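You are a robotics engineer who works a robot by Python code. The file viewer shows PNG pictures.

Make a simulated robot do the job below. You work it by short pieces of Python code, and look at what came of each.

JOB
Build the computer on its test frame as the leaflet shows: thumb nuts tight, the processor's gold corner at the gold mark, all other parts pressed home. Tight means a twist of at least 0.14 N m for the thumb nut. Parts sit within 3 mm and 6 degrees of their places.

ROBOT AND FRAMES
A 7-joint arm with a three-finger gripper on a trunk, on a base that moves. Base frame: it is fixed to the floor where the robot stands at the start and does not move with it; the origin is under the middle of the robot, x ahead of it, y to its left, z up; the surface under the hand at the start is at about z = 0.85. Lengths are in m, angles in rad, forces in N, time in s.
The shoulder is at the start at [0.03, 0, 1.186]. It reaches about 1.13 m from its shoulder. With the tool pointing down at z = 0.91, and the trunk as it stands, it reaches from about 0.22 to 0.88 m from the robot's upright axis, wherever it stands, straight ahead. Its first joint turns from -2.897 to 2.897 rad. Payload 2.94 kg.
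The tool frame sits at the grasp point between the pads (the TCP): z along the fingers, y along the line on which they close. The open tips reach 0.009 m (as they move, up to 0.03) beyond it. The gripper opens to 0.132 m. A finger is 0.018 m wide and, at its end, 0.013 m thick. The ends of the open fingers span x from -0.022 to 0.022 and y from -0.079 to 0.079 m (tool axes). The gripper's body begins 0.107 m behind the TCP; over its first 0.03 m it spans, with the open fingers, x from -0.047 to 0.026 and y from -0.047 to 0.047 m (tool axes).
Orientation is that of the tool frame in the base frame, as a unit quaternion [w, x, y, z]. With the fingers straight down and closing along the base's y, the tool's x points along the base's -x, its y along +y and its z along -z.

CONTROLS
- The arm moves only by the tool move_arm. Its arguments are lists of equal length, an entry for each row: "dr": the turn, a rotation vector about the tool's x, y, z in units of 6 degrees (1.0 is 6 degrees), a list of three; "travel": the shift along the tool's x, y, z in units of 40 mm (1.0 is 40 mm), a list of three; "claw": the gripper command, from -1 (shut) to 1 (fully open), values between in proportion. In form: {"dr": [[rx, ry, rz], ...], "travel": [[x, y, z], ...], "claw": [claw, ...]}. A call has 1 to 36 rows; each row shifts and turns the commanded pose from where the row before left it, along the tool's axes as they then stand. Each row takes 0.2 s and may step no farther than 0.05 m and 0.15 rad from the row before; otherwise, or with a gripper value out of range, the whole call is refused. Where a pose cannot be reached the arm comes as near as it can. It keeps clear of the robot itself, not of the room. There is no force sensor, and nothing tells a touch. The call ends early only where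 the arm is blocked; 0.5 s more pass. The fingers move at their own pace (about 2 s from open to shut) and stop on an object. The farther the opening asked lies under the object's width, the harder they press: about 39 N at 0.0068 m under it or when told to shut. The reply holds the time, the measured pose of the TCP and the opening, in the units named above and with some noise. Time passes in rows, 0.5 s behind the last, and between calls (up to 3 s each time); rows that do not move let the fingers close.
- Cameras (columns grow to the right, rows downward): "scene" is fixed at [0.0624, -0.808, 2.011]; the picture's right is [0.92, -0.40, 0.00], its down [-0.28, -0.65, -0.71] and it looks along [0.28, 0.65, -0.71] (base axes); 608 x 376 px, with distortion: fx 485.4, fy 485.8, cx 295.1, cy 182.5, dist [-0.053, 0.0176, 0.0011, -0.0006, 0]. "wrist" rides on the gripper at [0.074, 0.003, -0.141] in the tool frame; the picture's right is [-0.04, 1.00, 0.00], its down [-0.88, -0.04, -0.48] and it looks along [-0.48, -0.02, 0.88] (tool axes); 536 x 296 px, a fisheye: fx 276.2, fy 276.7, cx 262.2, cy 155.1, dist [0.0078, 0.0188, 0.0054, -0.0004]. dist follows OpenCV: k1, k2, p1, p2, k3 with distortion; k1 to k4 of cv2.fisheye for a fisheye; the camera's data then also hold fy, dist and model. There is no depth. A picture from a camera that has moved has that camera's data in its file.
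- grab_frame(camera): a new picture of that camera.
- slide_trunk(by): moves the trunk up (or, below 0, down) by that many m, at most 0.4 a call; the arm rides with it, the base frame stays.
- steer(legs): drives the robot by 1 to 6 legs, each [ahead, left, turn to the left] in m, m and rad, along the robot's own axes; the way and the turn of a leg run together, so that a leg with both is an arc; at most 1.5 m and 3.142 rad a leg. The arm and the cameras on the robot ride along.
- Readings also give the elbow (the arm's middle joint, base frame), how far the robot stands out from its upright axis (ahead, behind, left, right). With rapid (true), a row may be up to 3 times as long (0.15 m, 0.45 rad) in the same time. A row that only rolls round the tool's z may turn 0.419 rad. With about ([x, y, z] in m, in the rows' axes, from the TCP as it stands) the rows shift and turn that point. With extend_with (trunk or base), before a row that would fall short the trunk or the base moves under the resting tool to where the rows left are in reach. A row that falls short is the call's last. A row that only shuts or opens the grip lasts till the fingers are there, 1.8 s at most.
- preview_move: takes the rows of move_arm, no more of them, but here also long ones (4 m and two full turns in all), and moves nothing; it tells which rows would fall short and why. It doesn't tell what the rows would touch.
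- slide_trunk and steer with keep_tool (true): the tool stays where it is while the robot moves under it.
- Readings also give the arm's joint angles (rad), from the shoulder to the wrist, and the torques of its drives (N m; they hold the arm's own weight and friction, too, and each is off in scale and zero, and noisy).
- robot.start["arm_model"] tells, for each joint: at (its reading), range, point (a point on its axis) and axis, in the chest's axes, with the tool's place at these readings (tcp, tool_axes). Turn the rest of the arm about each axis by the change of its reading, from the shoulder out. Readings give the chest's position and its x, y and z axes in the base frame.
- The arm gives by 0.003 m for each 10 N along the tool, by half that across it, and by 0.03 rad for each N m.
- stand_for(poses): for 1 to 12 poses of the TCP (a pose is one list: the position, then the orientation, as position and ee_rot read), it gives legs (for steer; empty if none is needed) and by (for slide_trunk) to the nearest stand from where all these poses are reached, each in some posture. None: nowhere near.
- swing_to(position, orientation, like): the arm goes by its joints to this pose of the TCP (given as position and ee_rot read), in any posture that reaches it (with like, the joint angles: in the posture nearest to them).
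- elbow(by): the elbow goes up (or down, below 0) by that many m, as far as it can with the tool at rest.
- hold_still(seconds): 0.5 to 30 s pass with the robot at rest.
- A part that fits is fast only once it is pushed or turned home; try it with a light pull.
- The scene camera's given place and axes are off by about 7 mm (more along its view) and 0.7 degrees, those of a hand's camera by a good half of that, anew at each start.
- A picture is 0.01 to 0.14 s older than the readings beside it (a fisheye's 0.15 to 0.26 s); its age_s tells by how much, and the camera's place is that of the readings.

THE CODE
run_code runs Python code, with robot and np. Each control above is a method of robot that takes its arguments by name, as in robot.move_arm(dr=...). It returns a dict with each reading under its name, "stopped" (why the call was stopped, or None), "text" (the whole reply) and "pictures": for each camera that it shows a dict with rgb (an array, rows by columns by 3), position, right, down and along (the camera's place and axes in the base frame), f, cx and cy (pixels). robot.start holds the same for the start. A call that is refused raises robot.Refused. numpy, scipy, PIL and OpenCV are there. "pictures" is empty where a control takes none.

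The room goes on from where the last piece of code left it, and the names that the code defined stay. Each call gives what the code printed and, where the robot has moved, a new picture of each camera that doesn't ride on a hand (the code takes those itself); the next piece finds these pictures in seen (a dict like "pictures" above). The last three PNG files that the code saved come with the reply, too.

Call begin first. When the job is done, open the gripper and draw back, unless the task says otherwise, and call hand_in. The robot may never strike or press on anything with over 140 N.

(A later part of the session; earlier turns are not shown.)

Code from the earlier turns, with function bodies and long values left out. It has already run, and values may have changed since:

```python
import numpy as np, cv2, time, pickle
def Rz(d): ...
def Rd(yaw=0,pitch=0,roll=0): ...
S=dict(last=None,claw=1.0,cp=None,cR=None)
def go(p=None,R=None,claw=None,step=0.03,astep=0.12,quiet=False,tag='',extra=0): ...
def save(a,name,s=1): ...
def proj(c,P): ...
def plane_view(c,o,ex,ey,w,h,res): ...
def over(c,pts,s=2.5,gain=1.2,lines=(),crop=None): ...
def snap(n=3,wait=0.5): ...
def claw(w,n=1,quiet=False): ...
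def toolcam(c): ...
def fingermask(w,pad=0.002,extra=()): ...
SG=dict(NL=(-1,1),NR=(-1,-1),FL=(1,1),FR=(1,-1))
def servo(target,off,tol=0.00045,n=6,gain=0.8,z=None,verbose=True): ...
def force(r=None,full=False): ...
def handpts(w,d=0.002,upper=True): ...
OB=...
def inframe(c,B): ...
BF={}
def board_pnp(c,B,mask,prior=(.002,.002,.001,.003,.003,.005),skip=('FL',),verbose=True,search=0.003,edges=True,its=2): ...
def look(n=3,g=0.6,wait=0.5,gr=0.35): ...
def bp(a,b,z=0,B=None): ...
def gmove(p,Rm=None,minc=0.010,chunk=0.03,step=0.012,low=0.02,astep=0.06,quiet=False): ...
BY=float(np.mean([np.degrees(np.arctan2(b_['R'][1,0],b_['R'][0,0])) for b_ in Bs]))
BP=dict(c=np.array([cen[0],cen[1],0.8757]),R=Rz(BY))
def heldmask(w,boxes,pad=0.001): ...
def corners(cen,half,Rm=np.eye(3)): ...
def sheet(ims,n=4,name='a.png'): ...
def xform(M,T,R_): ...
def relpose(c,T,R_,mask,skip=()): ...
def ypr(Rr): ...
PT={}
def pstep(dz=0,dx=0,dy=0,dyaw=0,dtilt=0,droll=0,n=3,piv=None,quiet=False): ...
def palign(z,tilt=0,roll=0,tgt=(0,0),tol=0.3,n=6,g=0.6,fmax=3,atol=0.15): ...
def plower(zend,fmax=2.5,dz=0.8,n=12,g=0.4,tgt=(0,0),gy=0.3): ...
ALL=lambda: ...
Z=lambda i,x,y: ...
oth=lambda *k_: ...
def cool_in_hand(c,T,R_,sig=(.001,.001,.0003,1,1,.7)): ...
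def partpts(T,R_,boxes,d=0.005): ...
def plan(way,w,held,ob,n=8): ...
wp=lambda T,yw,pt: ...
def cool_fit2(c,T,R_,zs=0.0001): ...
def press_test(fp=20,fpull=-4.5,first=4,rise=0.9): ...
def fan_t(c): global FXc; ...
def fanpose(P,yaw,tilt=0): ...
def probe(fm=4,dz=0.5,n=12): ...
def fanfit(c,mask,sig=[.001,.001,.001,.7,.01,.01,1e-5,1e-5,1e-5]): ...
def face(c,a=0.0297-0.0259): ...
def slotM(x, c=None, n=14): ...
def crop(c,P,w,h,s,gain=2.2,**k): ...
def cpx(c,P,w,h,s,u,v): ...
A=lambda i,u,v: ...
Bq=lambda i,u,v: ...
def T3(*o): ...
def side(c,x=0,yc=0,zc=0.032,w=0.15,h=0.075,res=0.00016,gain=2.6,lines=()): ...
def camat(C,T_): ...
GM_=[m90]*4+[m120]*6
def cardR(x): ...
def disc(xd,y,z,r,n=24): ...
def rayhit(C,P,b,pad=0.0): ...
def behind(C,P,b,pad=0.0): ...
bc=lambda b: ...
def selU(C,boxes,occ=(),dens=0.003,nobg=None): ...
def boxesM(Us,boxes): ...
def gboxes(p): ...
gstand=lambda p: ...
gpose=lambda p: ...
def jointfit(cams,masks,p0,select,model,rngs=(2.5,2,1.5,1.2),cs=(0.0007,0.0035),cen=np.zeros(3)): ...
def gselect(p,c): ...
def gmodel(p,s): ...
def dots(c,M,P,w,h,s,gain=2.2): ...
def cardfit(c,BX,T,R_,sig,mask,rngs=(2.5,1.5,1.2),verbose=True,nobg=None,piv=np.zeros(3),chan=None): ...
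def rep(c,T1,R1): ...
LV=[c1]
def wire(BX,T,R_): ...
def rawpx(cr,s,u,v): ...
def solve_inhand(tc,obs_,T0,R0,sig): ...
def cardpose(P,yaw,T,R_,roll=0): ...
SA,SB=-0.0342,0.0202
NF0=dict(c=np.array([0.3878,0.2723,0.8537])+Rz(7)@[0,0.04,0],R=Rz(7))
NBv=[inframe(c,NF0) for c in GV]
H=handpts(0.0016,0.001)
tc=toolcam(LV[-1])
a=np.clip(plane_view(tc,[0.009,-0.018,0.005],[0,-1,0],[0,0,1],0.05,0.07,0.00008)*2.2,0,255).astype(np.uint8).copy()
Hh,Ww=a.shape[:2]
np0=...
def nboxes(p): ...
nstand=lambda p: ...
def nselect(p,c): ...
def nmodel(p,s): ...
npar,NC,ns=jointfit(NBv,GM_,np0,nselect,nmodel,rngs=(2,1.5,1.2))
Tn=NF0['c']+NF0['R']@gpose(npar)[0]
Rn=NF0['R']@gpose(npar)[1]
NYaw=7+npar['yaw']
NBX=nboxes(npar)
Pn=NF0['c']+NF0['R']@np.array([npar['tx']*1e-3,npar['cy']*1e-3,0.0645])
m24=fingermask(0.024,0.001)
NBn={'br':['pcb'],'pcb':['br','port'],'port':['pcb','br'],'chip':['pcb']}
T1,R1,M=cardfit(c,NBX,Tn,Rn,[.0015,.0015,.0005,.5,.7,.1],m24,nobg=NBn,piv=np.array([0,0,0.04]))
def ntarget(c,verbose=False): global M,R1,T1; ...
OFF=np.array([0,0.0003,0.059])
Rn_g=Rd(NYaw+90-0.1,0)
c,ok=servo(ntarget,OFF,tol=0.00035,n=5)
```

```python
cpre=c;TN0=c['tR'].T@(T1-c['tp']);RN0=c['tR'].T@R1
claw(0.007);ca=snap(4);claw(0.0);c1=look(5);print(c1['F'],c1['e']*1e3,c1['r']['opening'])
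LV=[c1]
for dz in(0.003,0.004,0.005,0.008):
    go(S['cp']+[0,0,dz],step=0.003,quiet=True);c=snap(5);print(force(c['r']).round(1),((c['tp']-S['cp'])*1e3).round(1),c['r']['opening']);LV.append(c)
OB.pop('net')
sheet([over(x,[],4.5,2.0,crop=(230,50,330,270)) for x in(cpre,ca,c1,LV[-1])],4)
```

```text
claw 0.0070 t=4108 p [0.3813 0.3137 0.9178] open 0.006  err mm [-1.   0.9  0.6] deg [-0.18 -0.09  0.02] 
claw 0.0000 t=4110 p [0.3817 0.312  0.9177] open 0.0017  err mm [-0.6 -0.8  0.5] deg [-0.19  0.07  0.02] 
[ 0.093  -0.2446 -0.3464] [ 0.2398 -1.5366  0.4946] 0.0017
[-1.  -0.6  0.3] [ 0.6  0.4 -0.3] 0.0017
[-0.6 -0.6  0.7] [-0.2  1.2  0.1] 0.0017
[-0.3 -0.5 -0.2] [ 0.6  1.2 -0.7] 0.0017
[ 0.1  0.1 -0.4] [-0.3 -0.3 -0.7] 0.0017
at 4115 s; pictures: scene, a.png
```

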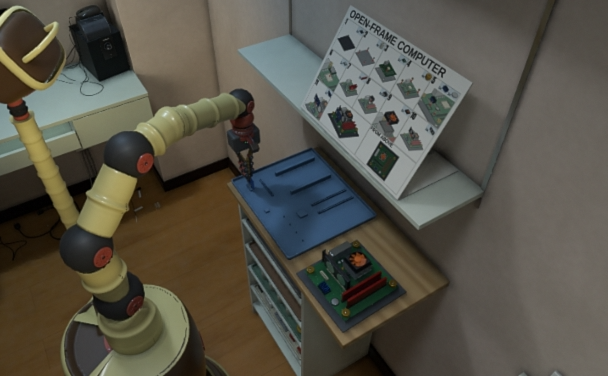

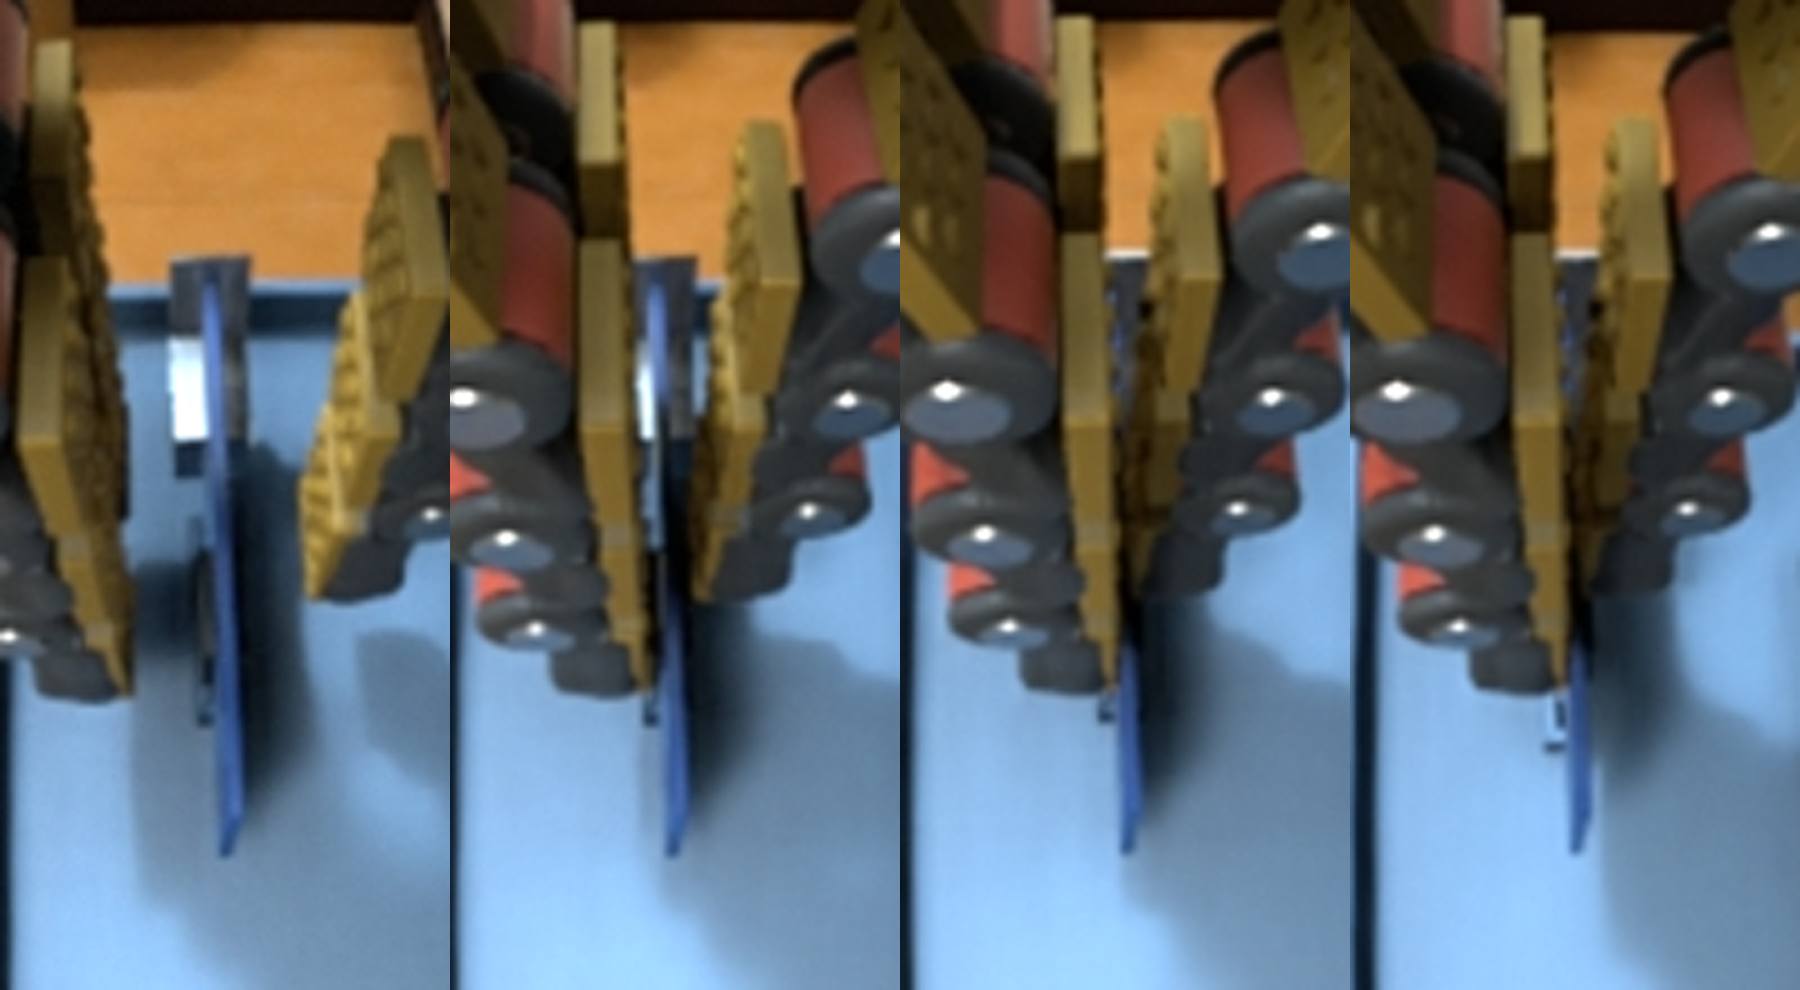

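```python
gmove(S['cp']+[0.008,-0.03,0.02]);cz=look(8);tc=toolcam(cz);tp_=toolcam(cpre)
NW={k:NBX[k] for k in('pcb','br')}
cr=(264,186,296,246)
RN1=np.array([[0,-1,0],[-1,0,0],[0,0,-1.]])
sheet([over(tp_,[],14,2.0,crop=cr),over(tp_,[],14,2.0,lines=wire(NW,TN0,RN0),crop=cr),over(tc,[],14,2.0,crop=cr),over(tc,[],14,2.0,lines=wire(NW,TN0*[1,0,1],RN1),crop=cr)],4)
cr=(262,96,294,136)
sheet([over(tp_,[],14,2.0,crop=cr),over(tp_,[],14,2.0,lines=wire(NW,TN0,RN0),crop=cr),over(tc,[],14,2.0,crop=cr),over(tc,[],14,2.0,lines=wire(NW,TN0*[1,0,1],RN1),crop=cr)],4,'b.png');print(TN0)
```

```text
gmove min clear 0.077   q [-0.532, -0.115, 0.78, 1.213, -0.005, 1.257, -1.159] elbow [0.0338, 0.0694, 1.315] chest z 0.9398 shelf clear 0.077
[-0.0002  0.0003  0.0631]
at 4117 s; pictures: scene, a.png, b.png
```

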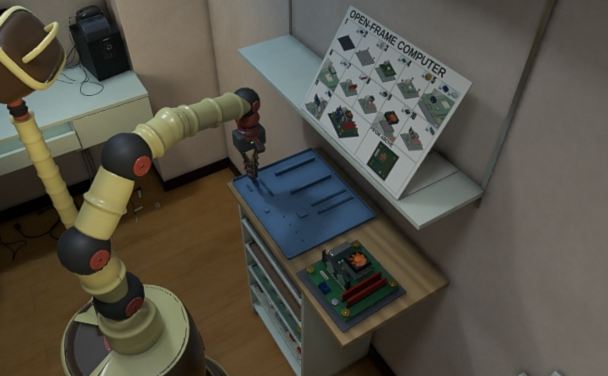

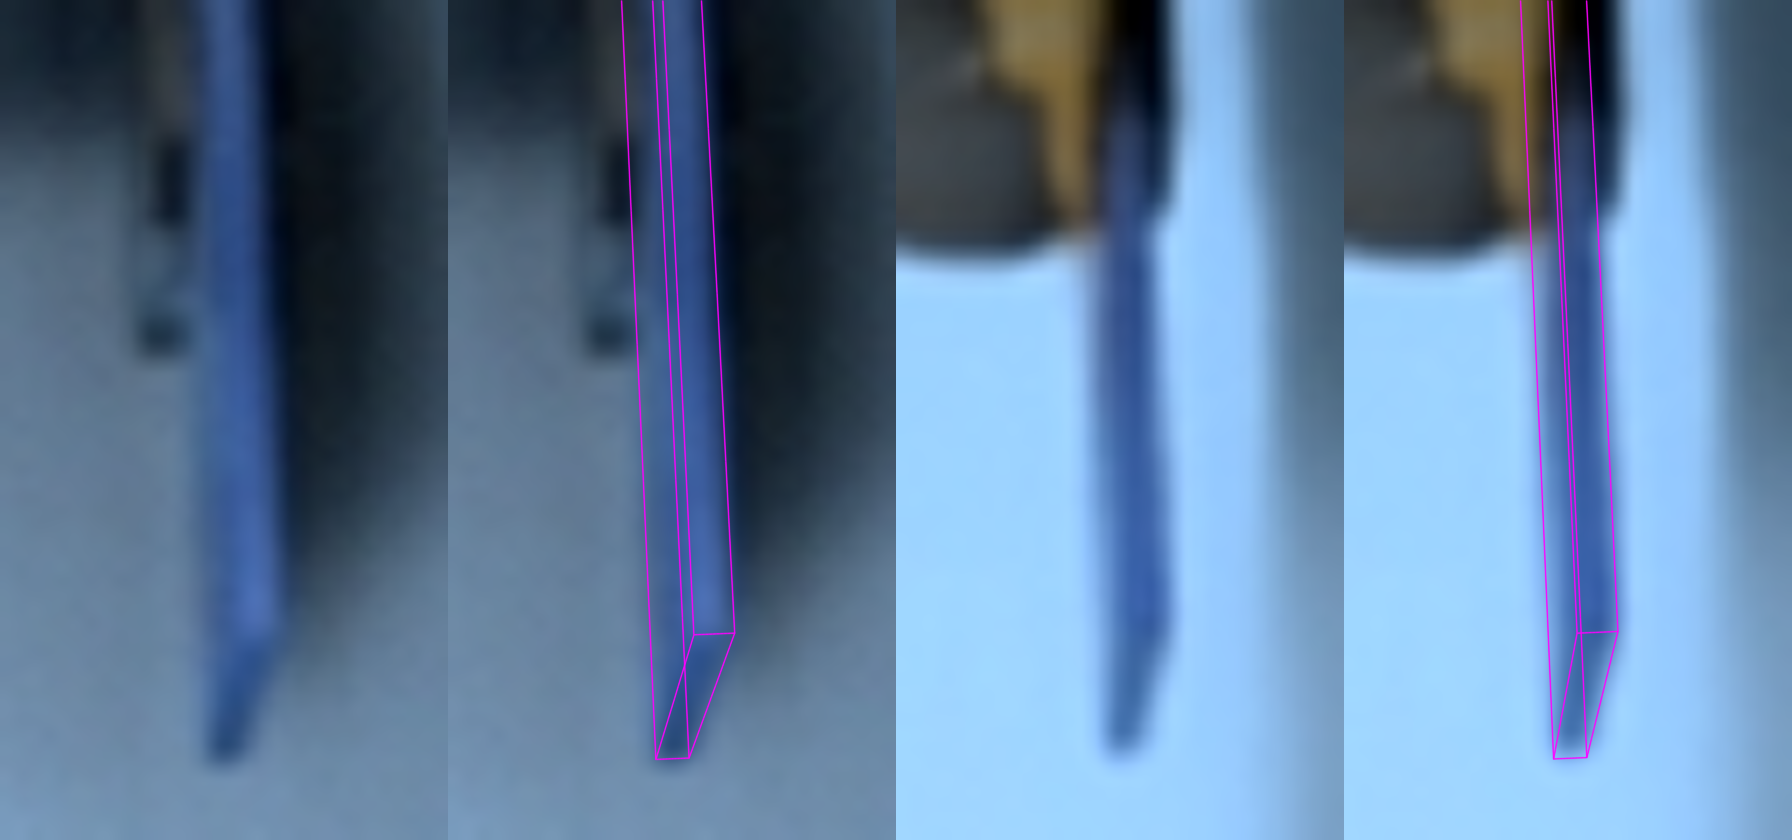

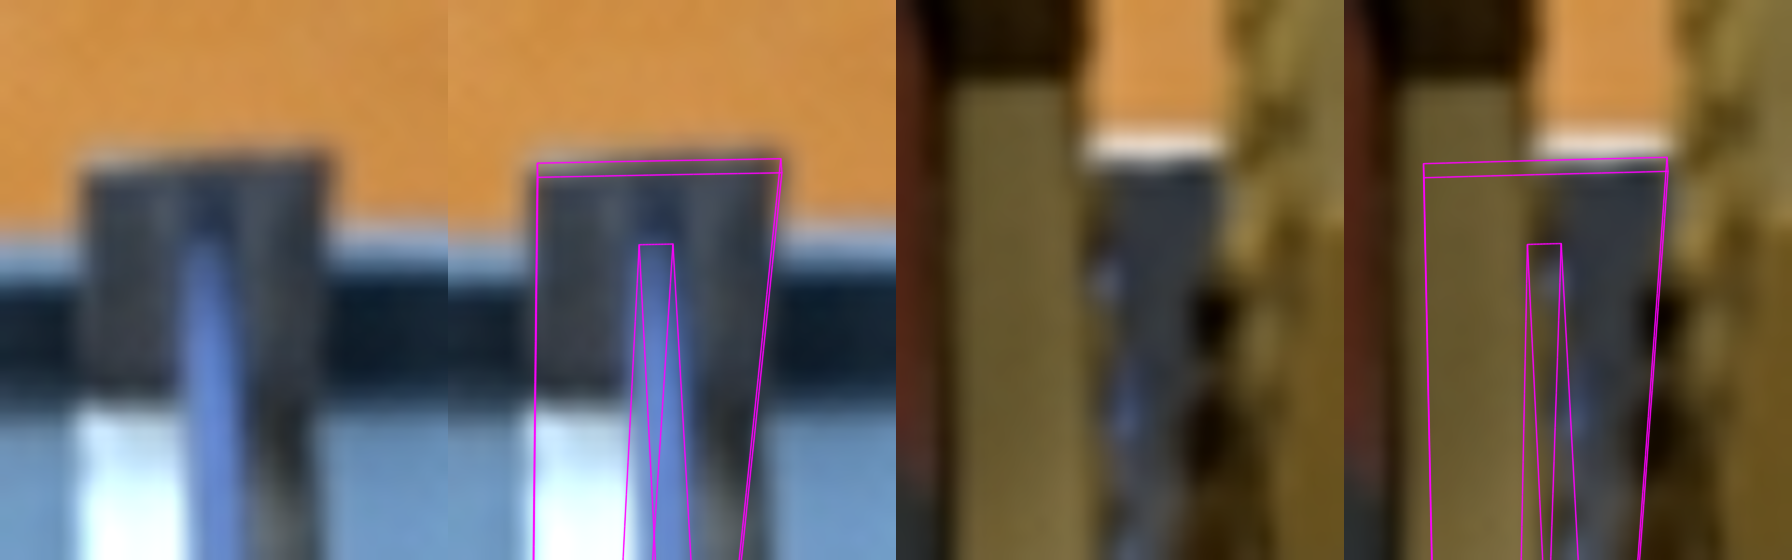

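```python
TN=np.array([-0.0005,0.0,0.0636]);RN=RN1.copy()
NBXt=dict(NBX,tg=np.array([-.85,.85,-14,14,0,8])*1e-3);NBXt={k:v+np.array([0,0,0,0,1,1])*(0.0005 if k!='tg' else 0) for k,v in NBXt.items()}
heldN=partpts(TN,RN,[tuple(b) for b in NBXt.values()],0.004)
SA2,SB2=-0.0581,0.0487
OB['gpu_in']=(bp(SA-0.00135,SB+0.0013,0.0345),BY,np.array([0.0061,0.052,0.0218]));OB['gpu_pcb']=(bp(SA,SB+0.0062,0.033),BY,np.array([0.001,0.06,0.025]))
way=[cardpose([0.40,0.2,0.935],NYaw,TN,RN),cardpose(bp(SA2-0.008,0.16,0.06),BY,TN,RN),cardpose(bp(SA2-0.006,SB2,0.055),BY,TN,RN),cardpose(bp(SA2-0.001,SB2,0.028),BY,TN,RN)]
plan(way+[cardpose(bp(SA2,SB2,0.0),BY,TN,RN)],0.0017,None,oth('floor'))
plan(way,0.0017,heldN,oth('floor'))
for p,Rm in way: gmove(p,Rm)
c=look(5);print(c['F'],c['r']['opening'])
mN=heldmask(0.0017,[[TN+RN@q for q in corners(*bc(b))] for b in NBXt.values()])
def boardmask(c,boxes,B=None):
    m=np.zeros((296,536),np.uint8)
    for k in boxes:
        v=ALL()[k];cv2.fillConvexPoly(m,cv2.convexHull(proj(c,np.array(corners(v[0],np.array(v[2])+0.002,Rz(v[1])))).astype(np.int32)),1)
    return m
mm=mN|boardmask(c,['gpu_in','gpu_pcb','fan','cooler'])
B_=board_pnp(c,BP,mm,skip=tuple(SG)+('sock','ram1','ram2','gm'),edges='NFLR')
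q,Rr,B_=relpose(c,TN,RN,mm,('sock','ram1','ram2','gm'));print(q*1e3,ypr(Rr),B_['c'],ypr(B_['R']))
cb=inframe(c,B_);save(over(cb,[v[0] for k,v in BF.items() if k[0] in'd'],3,1.6),'a.png')
```

```text
[0.4   0.2   0.999] obs 70.0 rimN shelf 76
[ 0.422 -0.017  0.999] obs 65.4 gpu_br shelf 76
[ 0.442 -0.126  0.994] obs 32.2 gpu_br shelf 72
[ 0.447 -0.125  0.967] obs 10.2 gpu_in shelf 67
[ 0.448 -0.125  0.939] obs 2.5 gpu_pcb shelf 66
[0.4   0.2   0.999] obs 43.4 table shelf 76
[ 0.422 -0.017  0.999] obs 41.4 gpu_br shelf 76
[ 0.442 -0.126  0.994] obs 18.2 gpu_br shelf 72
[ 0.447 -0.125  0.967] obs 10.2 gpu_in shelf 67
gmove min clear 0.077   q [-0.387, -0.187, 0.745, 1.257, -0.002, 1.321, -1.307] elbow [0.0146, 0.0409, 1.3282] chest z 0.9395 shelf clear 0.078
gmove min clear 0.077   q [0.033, -0.222, 0.73, 1.309, 0.0, 1.321, -1.765] elbow [0.0047, -0.0025, 1.3322] chest z 0.9365 shelf clear 0.080
gmove min clear 0.073   q [0.236, -0.12, 0.698, 1.237, 0.002, 1.323, -1.965] elbow [0.0348, -0.0341, 1.3227] chest z 0.9364 shelf clear 0.073
gmove min clear 0.068   q [0.23, -0.108, 0.724, 1.253, 0.002, 1.271, -1.962] elbow [0.0461, -0.0326, 1.3179] chest z 0.9364 shelf clear 0.068
[-0.6281  0.4151 -0.3096] 0.0017
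board d mm [ 0.23  0.06 -0.99] deg [ 0.01 -0.04  0.05] blobs 6 med 0.47
[-60.1302  49.2527  26.6249] [-0.1122 -0.0924  0.0003] [ 0.5129 -0.1633  0.8747] [9.2732 0.0445 0.0104]
at 4137 s; pictures: scene, a.png
```

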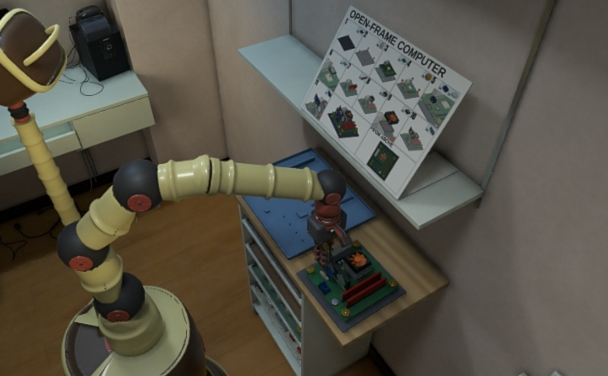

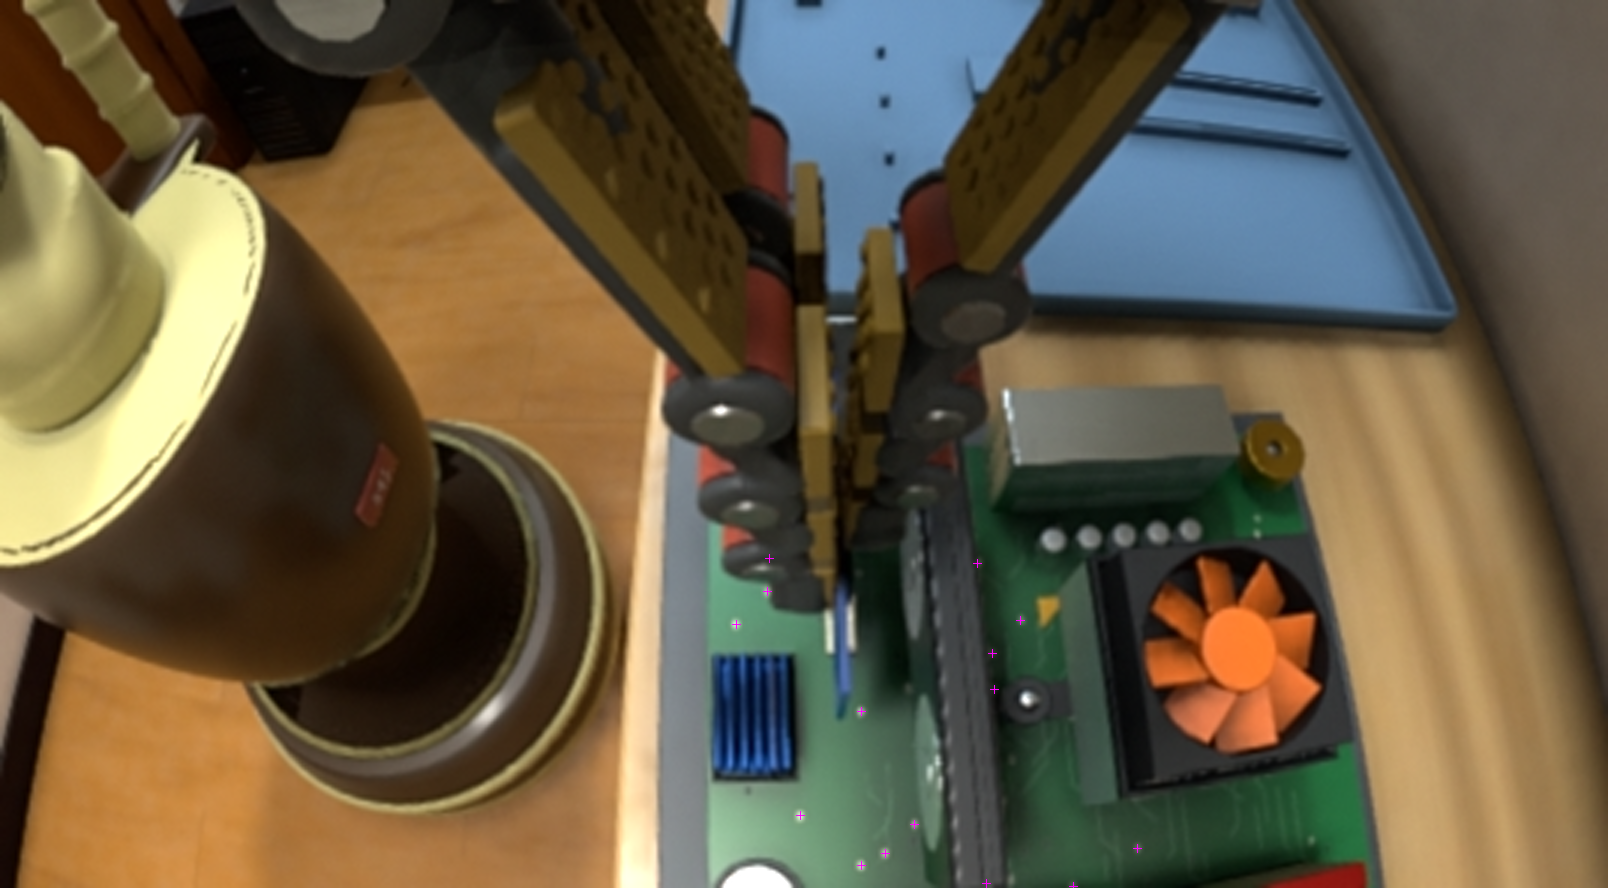

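```python
TL2=0.014
mP=mm|boardmask(c,['gpu_in'])
PT.clear();PT.update(T=TN,R=RN,piv=np.array([0,-TL2,0]),yaw=0,pts=[(np.array([0,-TL2,0]),np.array([SA2,SB2-TL2,0])),(np.array([0,TL2,0]),np.array([SA2,SB2+TL2,0]))],mask=mN,skip=('sock','ram1','ram2','gm'),view=lambda c:over(c,[],7,1.8,crop=(250,165,335,245)))
def setmask(c): PT['mask']=mN|boardmask(c,['gpu_in','gpu_pcb','fan','cooler'])
ims=[];setmask(c)
c,ok=palign(18,roll=3,tgt=(-0.3,0.5),n=3,atol=0.3);setmask(c)
c,ok=palign(12,roll=3,tgt=(0,0.5),n=3,atol=0.3);setmask(c)
c,ok=palign(8,roll=3,tgt=(0.1,0.5),tol=0.25,n=4,atol=0.3);setmask(c);print(ok);sheet(ims[-6:],3)
board_pnp(c,BP,PT['mask'],skip=tuple(SG)+PT['skip'],edges='NFLR')
```

```text
[-2.03  0.54 26.68] | [-1.97  0.54 26.66] ang [-0.12 -0.1  -0.02] ez 0.1 F [-0.2 -0.1  0.1] op 0.0017 cl 69
[ 0.19  0.96 17.99] | [ 0.3   0.94 18.95] ang [-0.21 -0.26  1.95] ez 0.3 F [-0.1  0.1 -0.5] op 0.0017 cl 69
[-0.58  0.18 19.6 ] | [-0.53  0.16 20.72] ang [-0.12  0.39  2.29] ez 0.7 F [-0.4  0.1  0.3] op 0.0017 cl 70
[ 0.63  1.24 17.74] | [ 0.43  1.2  19.17] ang [0.41 0.11 2.93] ez 0.3 F [-0.1 -0.  -0.2] op 0.0017 cl 65
[ 0.28  0.73 18.19] | [ 0.08  0.69 19.65] ang [0.4  0.08 3.  ] ez 0.7 F [ 0.  -0.2 -0.3] op 0.0017 cl 66
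[ 0.1   0.96 12.26] | [ 0.22  0.92 13.78] ang [-0.21 -0.42  3.13] ez 0.5 F [-0.4  0.  -0.2] op 0.0017 cl 66
[-0.58  0.17 13.11] | [-0.56  0.12 14.63] ang [-0.04  0.04  3.11] ez 1.0 F [-0.3  0.2 -0.4] op 0.0017 cl 65
[-0.11  0.87 10.92] | [-0.01  0.83 12.4 ] ang [-0.19 -0.39  3.04] ez 1.1 F [-0.3  0.  -0.3] op 0.0017 cl 66
[-0.04  0.85 10.84] | [ 0.07  0.81 12.32] ang [-0.22 -0.39  3.04] ez 1.1 F [-0.2  0.2 -0.9] op 0.0017 cl 66
[0.09 0.03 8.61] | [-0.08 -0.01 10.03] ang [0.35 0.04 2.91] ez 0.3 F [-0.   0.  -0.6] op 0.0017 cl 69
[0.08 0.54 7.61] | [0.18 0.5  9.02] ang [-0.22  0.05  2.88] ez 0.0 F [-0.2 -0.  -0.3] op 0.0017 cl 67
True
board d mm [ 1.1  -0.13  0.37] deg [-0.1  -0.42  0.09] blobs 6 med 1.06
at 4149 s; pictures: scene, a.png
```

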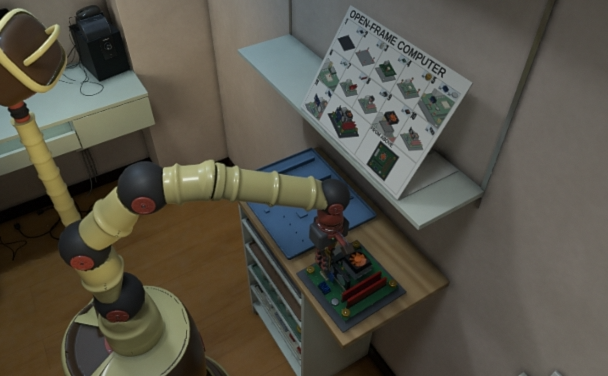

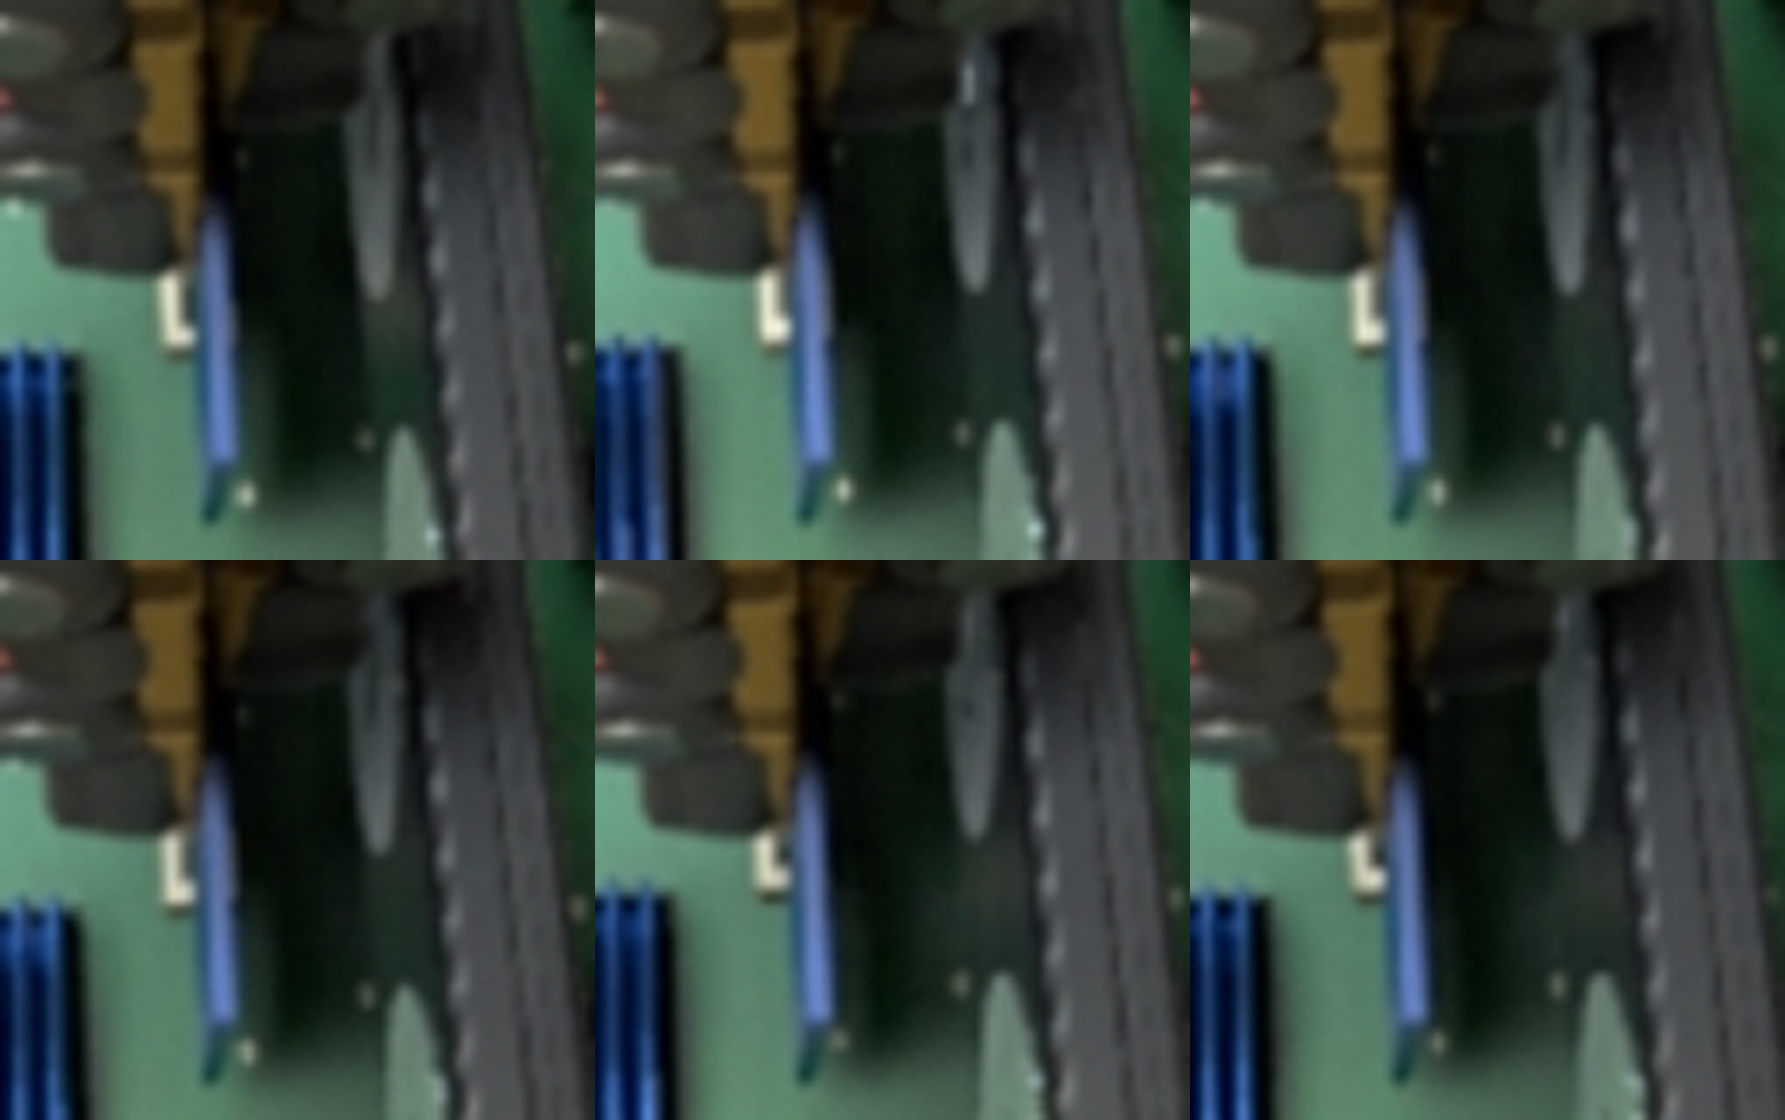

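```python
cb=inframe(c,c['B'])
def rl(cen,w,l): return np.array([[cen[0]+i*w/2,cen[1]+j*l/2,cen[2]] for i,j in((-1,-1),(-1,1),(1,1),(1,-1),(-1,-1))])
L=[rl([SA2,SB2,0.0056],0.0082,0.0343),rl([SA2,SB2,0.0056],0.0028,0.029)]
tw=c['B']['R'].T@(c['tp']+c['tR']@TN-c['B']['c']);Rr=c['B']['R'].T@c['tR']@RN
L2=[rl([0,0,0],0.0016,0.028)@Rr.T+tw]
cr=(262,192,294,226)
sheet([over(cb,[],18,1.6,crop=cr),over(cb,[],18,1.6,lines=L,crop=cr),over(cb,[],18,1.6,lines=L2,crop=cr)],3)
```

```text
at 4149 s; pictures: a.png
```

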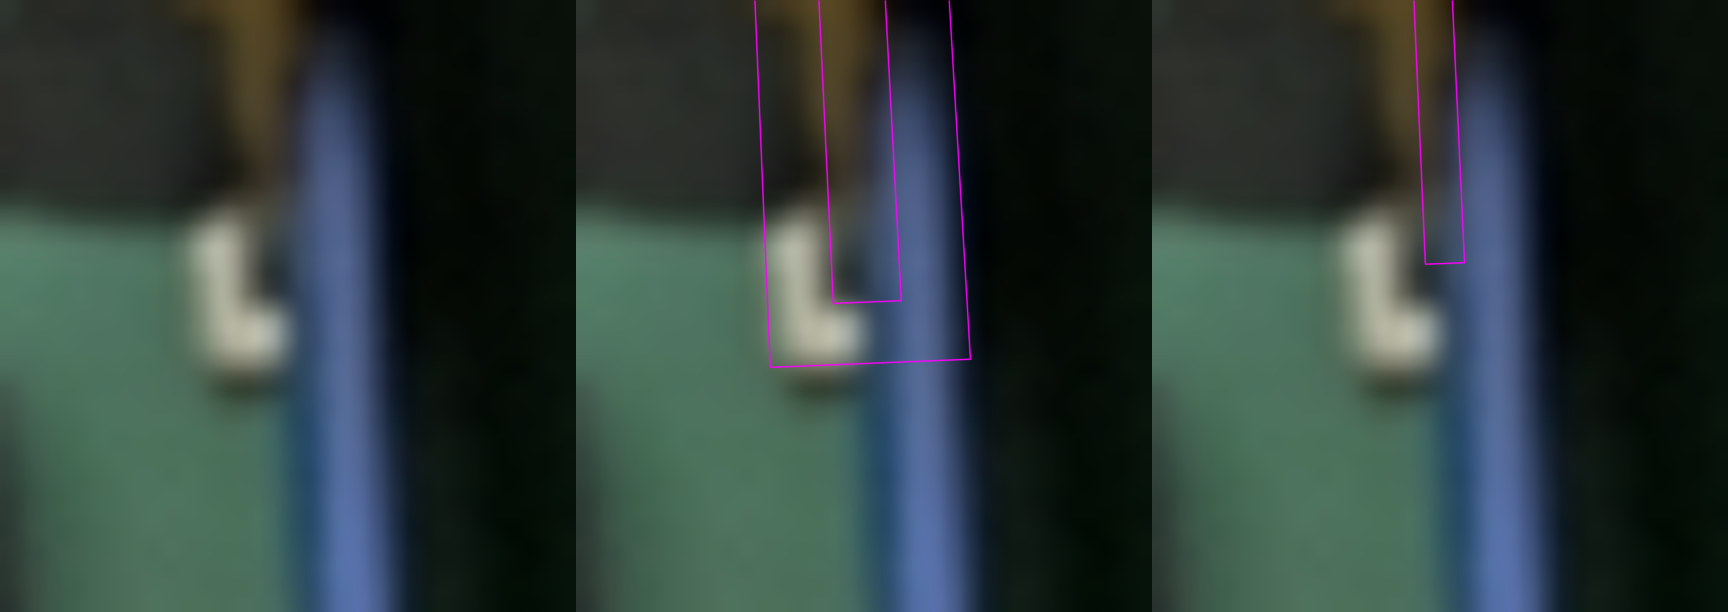

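```python
ims=[]
c=plower(3.0,fmax=2.0,dz=0.7,n=9,tgt=(0.0,0.1),gy=0.1,g=0.35);sheet(ims[-6:],3)
```

```text
[0.12 0.54 7.52] | [0.21 0.51 8.93] ang [-0.21  0.07  2.89] ez 0.8 F [-0.5  0.2 -0.4] op 0.0017 cl 67
[-0.18  0.51  6.46] | [-0.06  0.47  7.86] ang [-0.24  0.04  2.88] ez 0.4 F [-0.2 -0.3 -0.2] op 0.0017 cl 68
[0.12 0.87 5.62] | [0.23 0.84 7.  ] ang [-0.22  0.01  2.83] ez 0.9 F [-0.  -0.2 -0.4] op 0.0017 cl 68
[-0.39  0.41  5.33] | [-0.3   0.38  6.69] ang [-0.18 -0.02  2.8 ] ez 0.6 F [-0.1 -0.1 -0.2] op 0.0017 cl 69
[-0.75 -0.04  4.59] | [-0.67 -0.07  5.95] ang [-0.16 -0.01  2.79] ez 1.1 F [-0.3 -0.1 -0.6] op 0.0017 cl 70
[ 0.34 -0.13  3.71] | [ 0.44 -0.16  5.09] ang [-0.19  0.06  2.83] ez 0.4 F [-0.4  0.1 -0.2] op 0.0017 cl 66
[0.44 0.18 3.11] | [0.54 0.15 4.48] ang [-0.21 -0.04  2.79] ez 1.4 F [-0.7 -0.  -0.2] op 0.0017 cl 67
[ 0.   -0.32  2.55] | [ 0.04 -0.36  3.93] ang [-0.08 -0.03  2.82] ez -0.0 F [-0.3  0.3 -0.3] op 0.0017 cl 67
at 4158 s; pictures: scene, a.png
```

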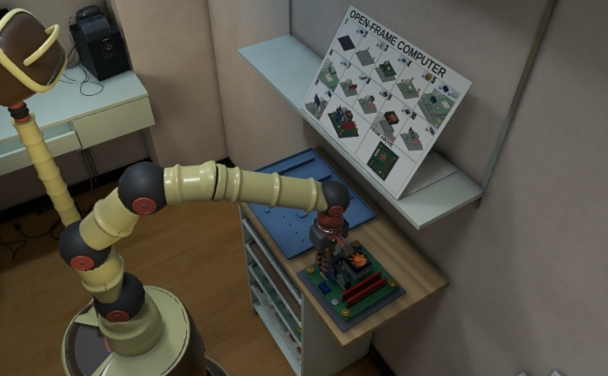

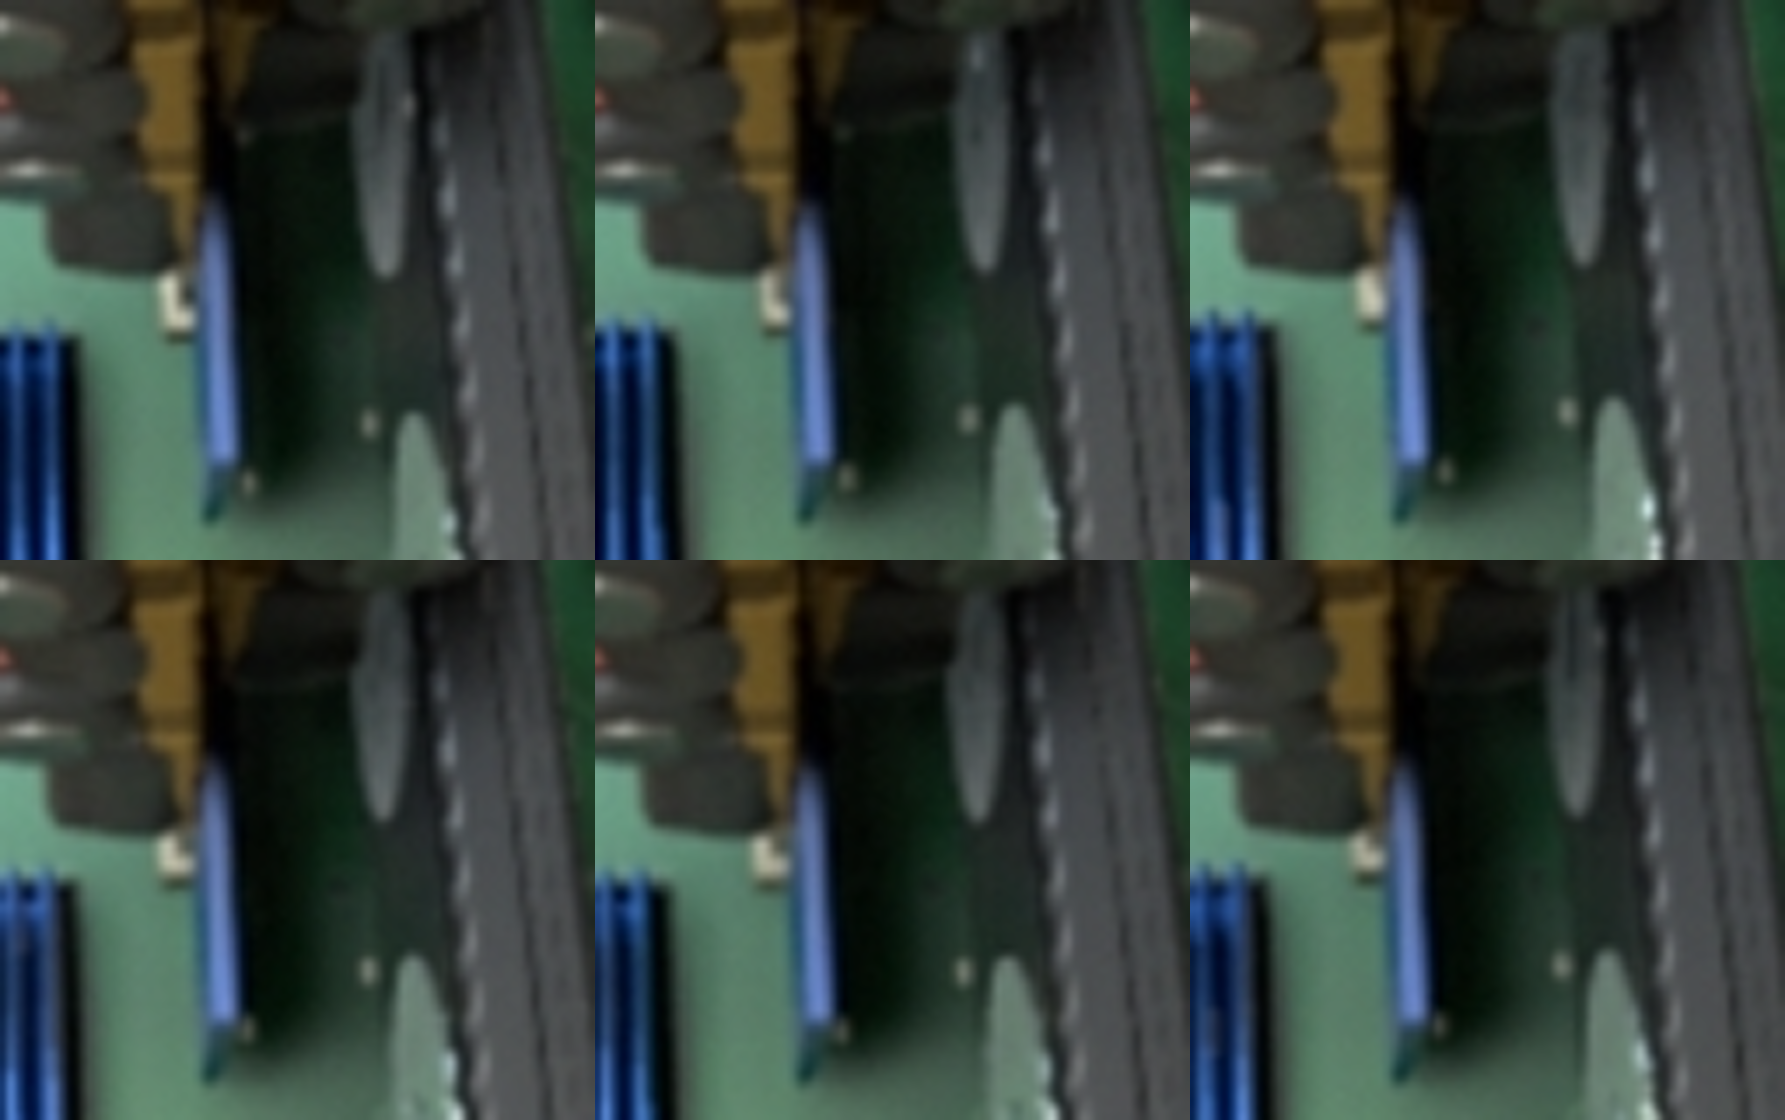

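```python
ims=[];setmask(c)
for i in range(6):
    r_=c['ang'][2];q=c['q'];c=pstep(0.1,(0-q[0])*0.3,(0-q[1])*0.3,0,0,-min(0.8,max(r_,0)));print(c['e'].round(1))
    if c['F'][2]>2.5 or c['ang'][2]<0.3: break
for i in range(7):
    if c['F'][2]>2.5: break
    q=c['q'];c=pstep(0.6,(0-q[0])*0.2,(0-q[1])*0.2,0,0,0)
sheet(ims[-6:],3)
```

```text
[-0.2   0.05  3.19] | [-0.34  0.03  4.28] ang [0.28 0.32 2.24] ez 1.6 F [ 0.9  0.1 -0.1] op 0.0017 cl 70
[-0.1  0.1  1.6]
[0.32 0.23 2.54] | [0.18 0.23 3.23] ang [0.28 0.3  1.42] ez 1.0 F [-0.3  0.3  0.1] op 0.0017 cl 69
[0.7 0.6 1. ]
[ 0.34 -0.07  2.56] | [ 0.18 -0.07  2.84] ang [0.31 0.28 0.58] ez 1.9 F [-0.  -0.  -0.4] op 0.0017 cl 70
[1.1 0.9 1.9]
[-0.46  0.1   3.52] | [-0.64  0.1   3.57] ang [0.37 0.41 0.09] ez 1.6 F [ 1.5 -0.4 -0.6] op 0.0017 cl 68
[1.  0.4 1.6]
[-0.3   0.14  2.97] | [-0.49  0.14  2.97] ang [ 0.38  0.29 -0.01] ez 1.7 F [ 0.5 -1.2  0.3] op 0.0017 cl 67
[-0.22  0.26  1.5 ] | [-0.35  0.26  1.47] ang [ 0.28 -0.1  -0.05] ez 1.3 F [ 0.3 -0.8 -0.3] op 0.0017 cl 68
[-0.26  0.18  0.84] | [-0.41  0.18  0.94] ang [ 0.31 -0.05  0.21] ez 1.3 F [ 0.9 -0.  -0.9] op 0.0017 cl 68
[-0.14  0.23  0.12] | [-0.3   0.23  0.15] ang [ 0.33 -0.11  0.06] ez 0.4 F [-0.  -0.8  0.4] op 0.0017 cl 68
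[ 0.2  -0.2  -0.35] | [ 0.03 -0.2  -0.39] ang [ 0.34 -0.07 -0.09] ez 1.3 F [ 1.7 -1.9 -0.7] op 0.0017 cl 68
[ 0.2  -0.22 -0.31] | [ 0.03 -0.22 -0.32] ang [ 0.35 -0.14 -0.03] ez 1.9 F [-0.8 -1.   1.8] op 0.0017 cl 67
[ 0.18 -0.22 -0.27] | [ 0.   -0.22 -0.29] ang [ 0.37 -0.14 -0.02] ez 2.5 F [-1.9 -1.2  4.7] op 0.0017 cl 67
at 4168 s; pictures: scene, a.png
```

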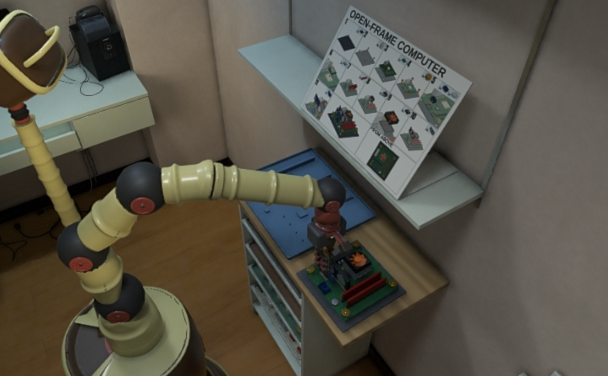

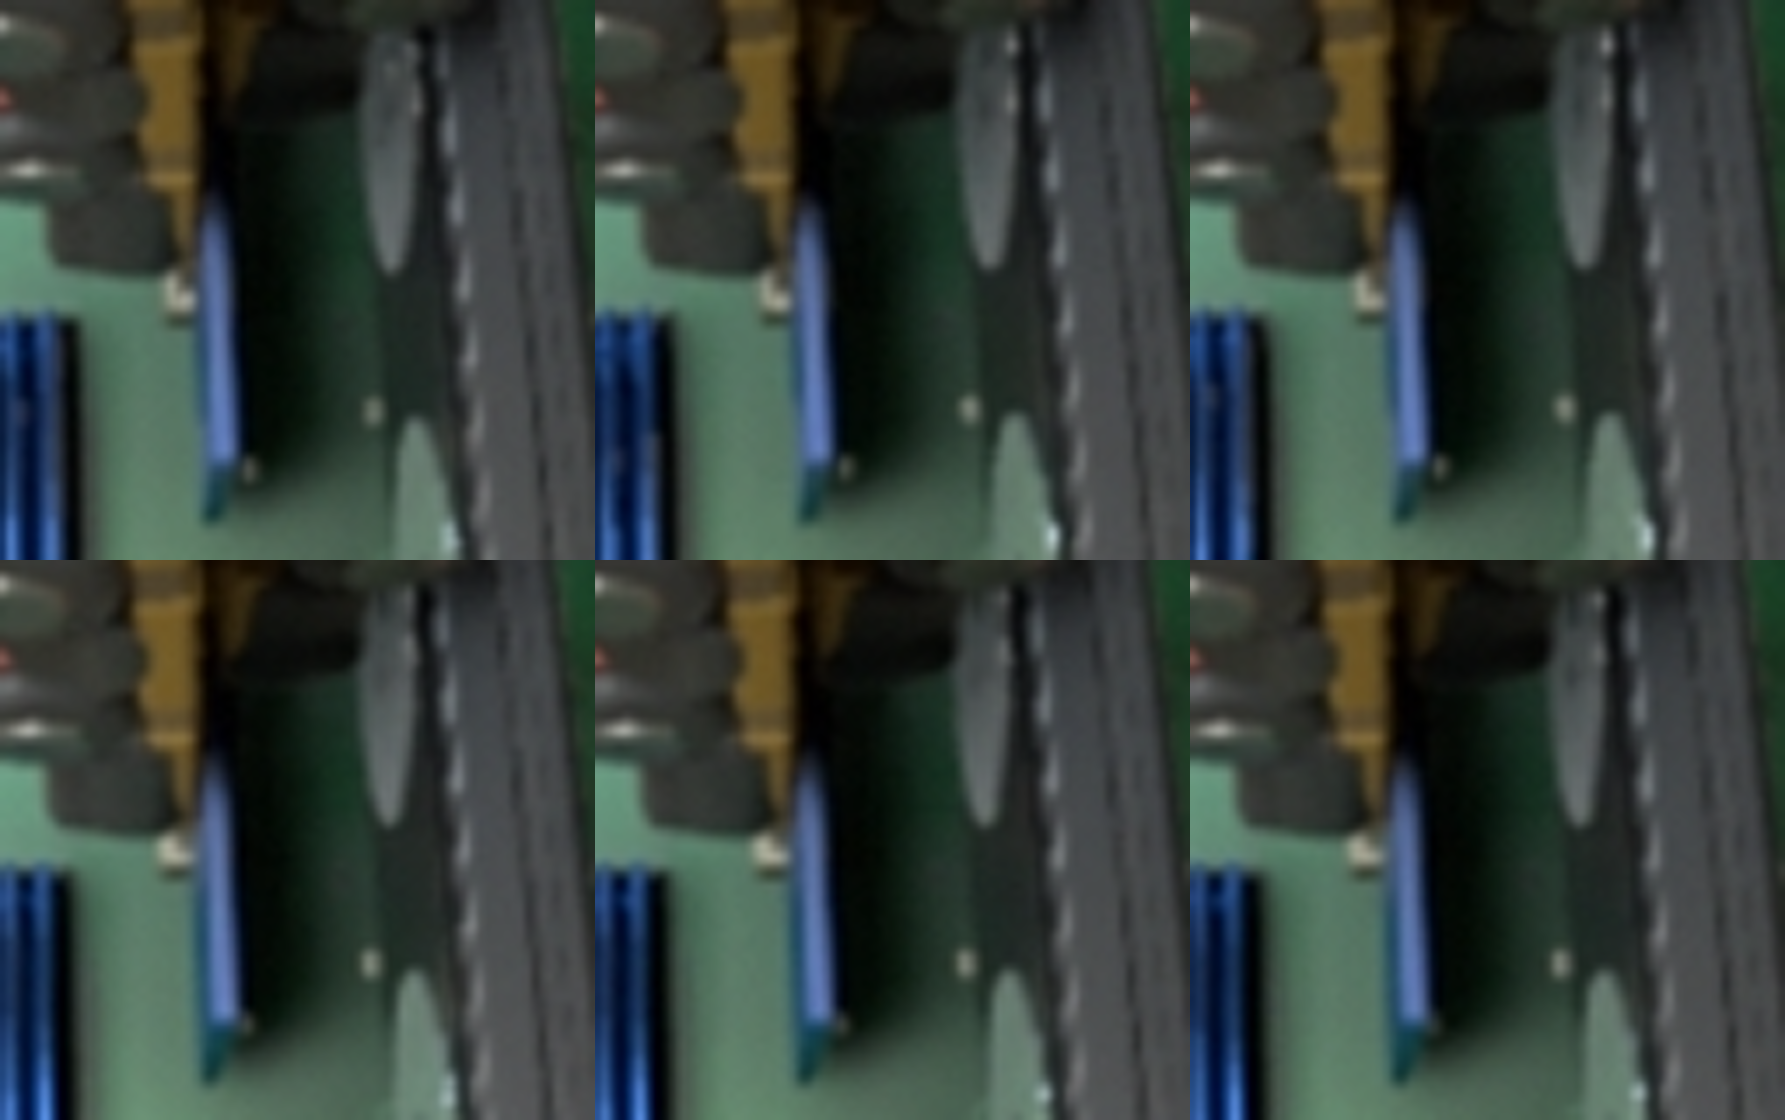

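```python
ims=[]
c,res=press_test(17,-3.5,first=1);print(res);sheet(ims[-6:],3)
```

```text
[ 0.21 -0.21 -0.33] | [ 0.04 -0.21 -0.35] ang [ 0.35 -0.14 -0.03] ez 3.2 F [-1.5 -1.3  4.2] op 0.0017 cl 67
[ 0.24 -0.27 -0.32] | [ 0.05 -0.27 -0.34] ang [ 0.38 -0.12 -0.04] ez 4.8 F [-3.2 -1.   9. ] op 0.0017 cl 67
[ 0.19 -0.2  -0.16] | [ 0.01 -0.2  -0.17] ang [ 0.37 -0.11 -0.03] ez 6.4 F [-4.3 -0.8 13.8] op 0.0017 cl 67
[ 0.29 -0.21 -0.35] | [ 0.11 -0.21 -0.36] ang [ 0.37 -0.09 -0.04] ez 8.0 F [-5.5 -0.9 15.7] op 0.0017 cl 67
[ 0.32 -0.23 -0.38] | [ 0.12 -0.23 -0.38] ang [ 0.4  -0.03 -0.01] ez 9.6 F [-6.8 -0.5 20.8] op 0.0017 cl 68
unload
[ 0.17 -0.22 -0.21] | [-0.01 -0.22 -0.23] ang [ 0.37 -0.23 -0.05] ez 1.8 F [-0.9 -1.4  1.8] op 0.0017 cl 67
[ 0.2  -0.21 -0.26] | [ 0.03 -0.21 -0.29] ang [ 0.35 -0.21 -0.06] ez 1.1 F [-0.2 -1.3 -1.5] op 0.0017 cl 67
[ 0.14 -0.21 -0.23] | [-0.05 -0.22 -0.23] ang [0.4  0.02 0.01] ez 0.4 F [ 3.7 -2.6 -4.5] op 0.0017 cl 69
HOLDS
True
at 4176 s; pictures: scene, a.png
```

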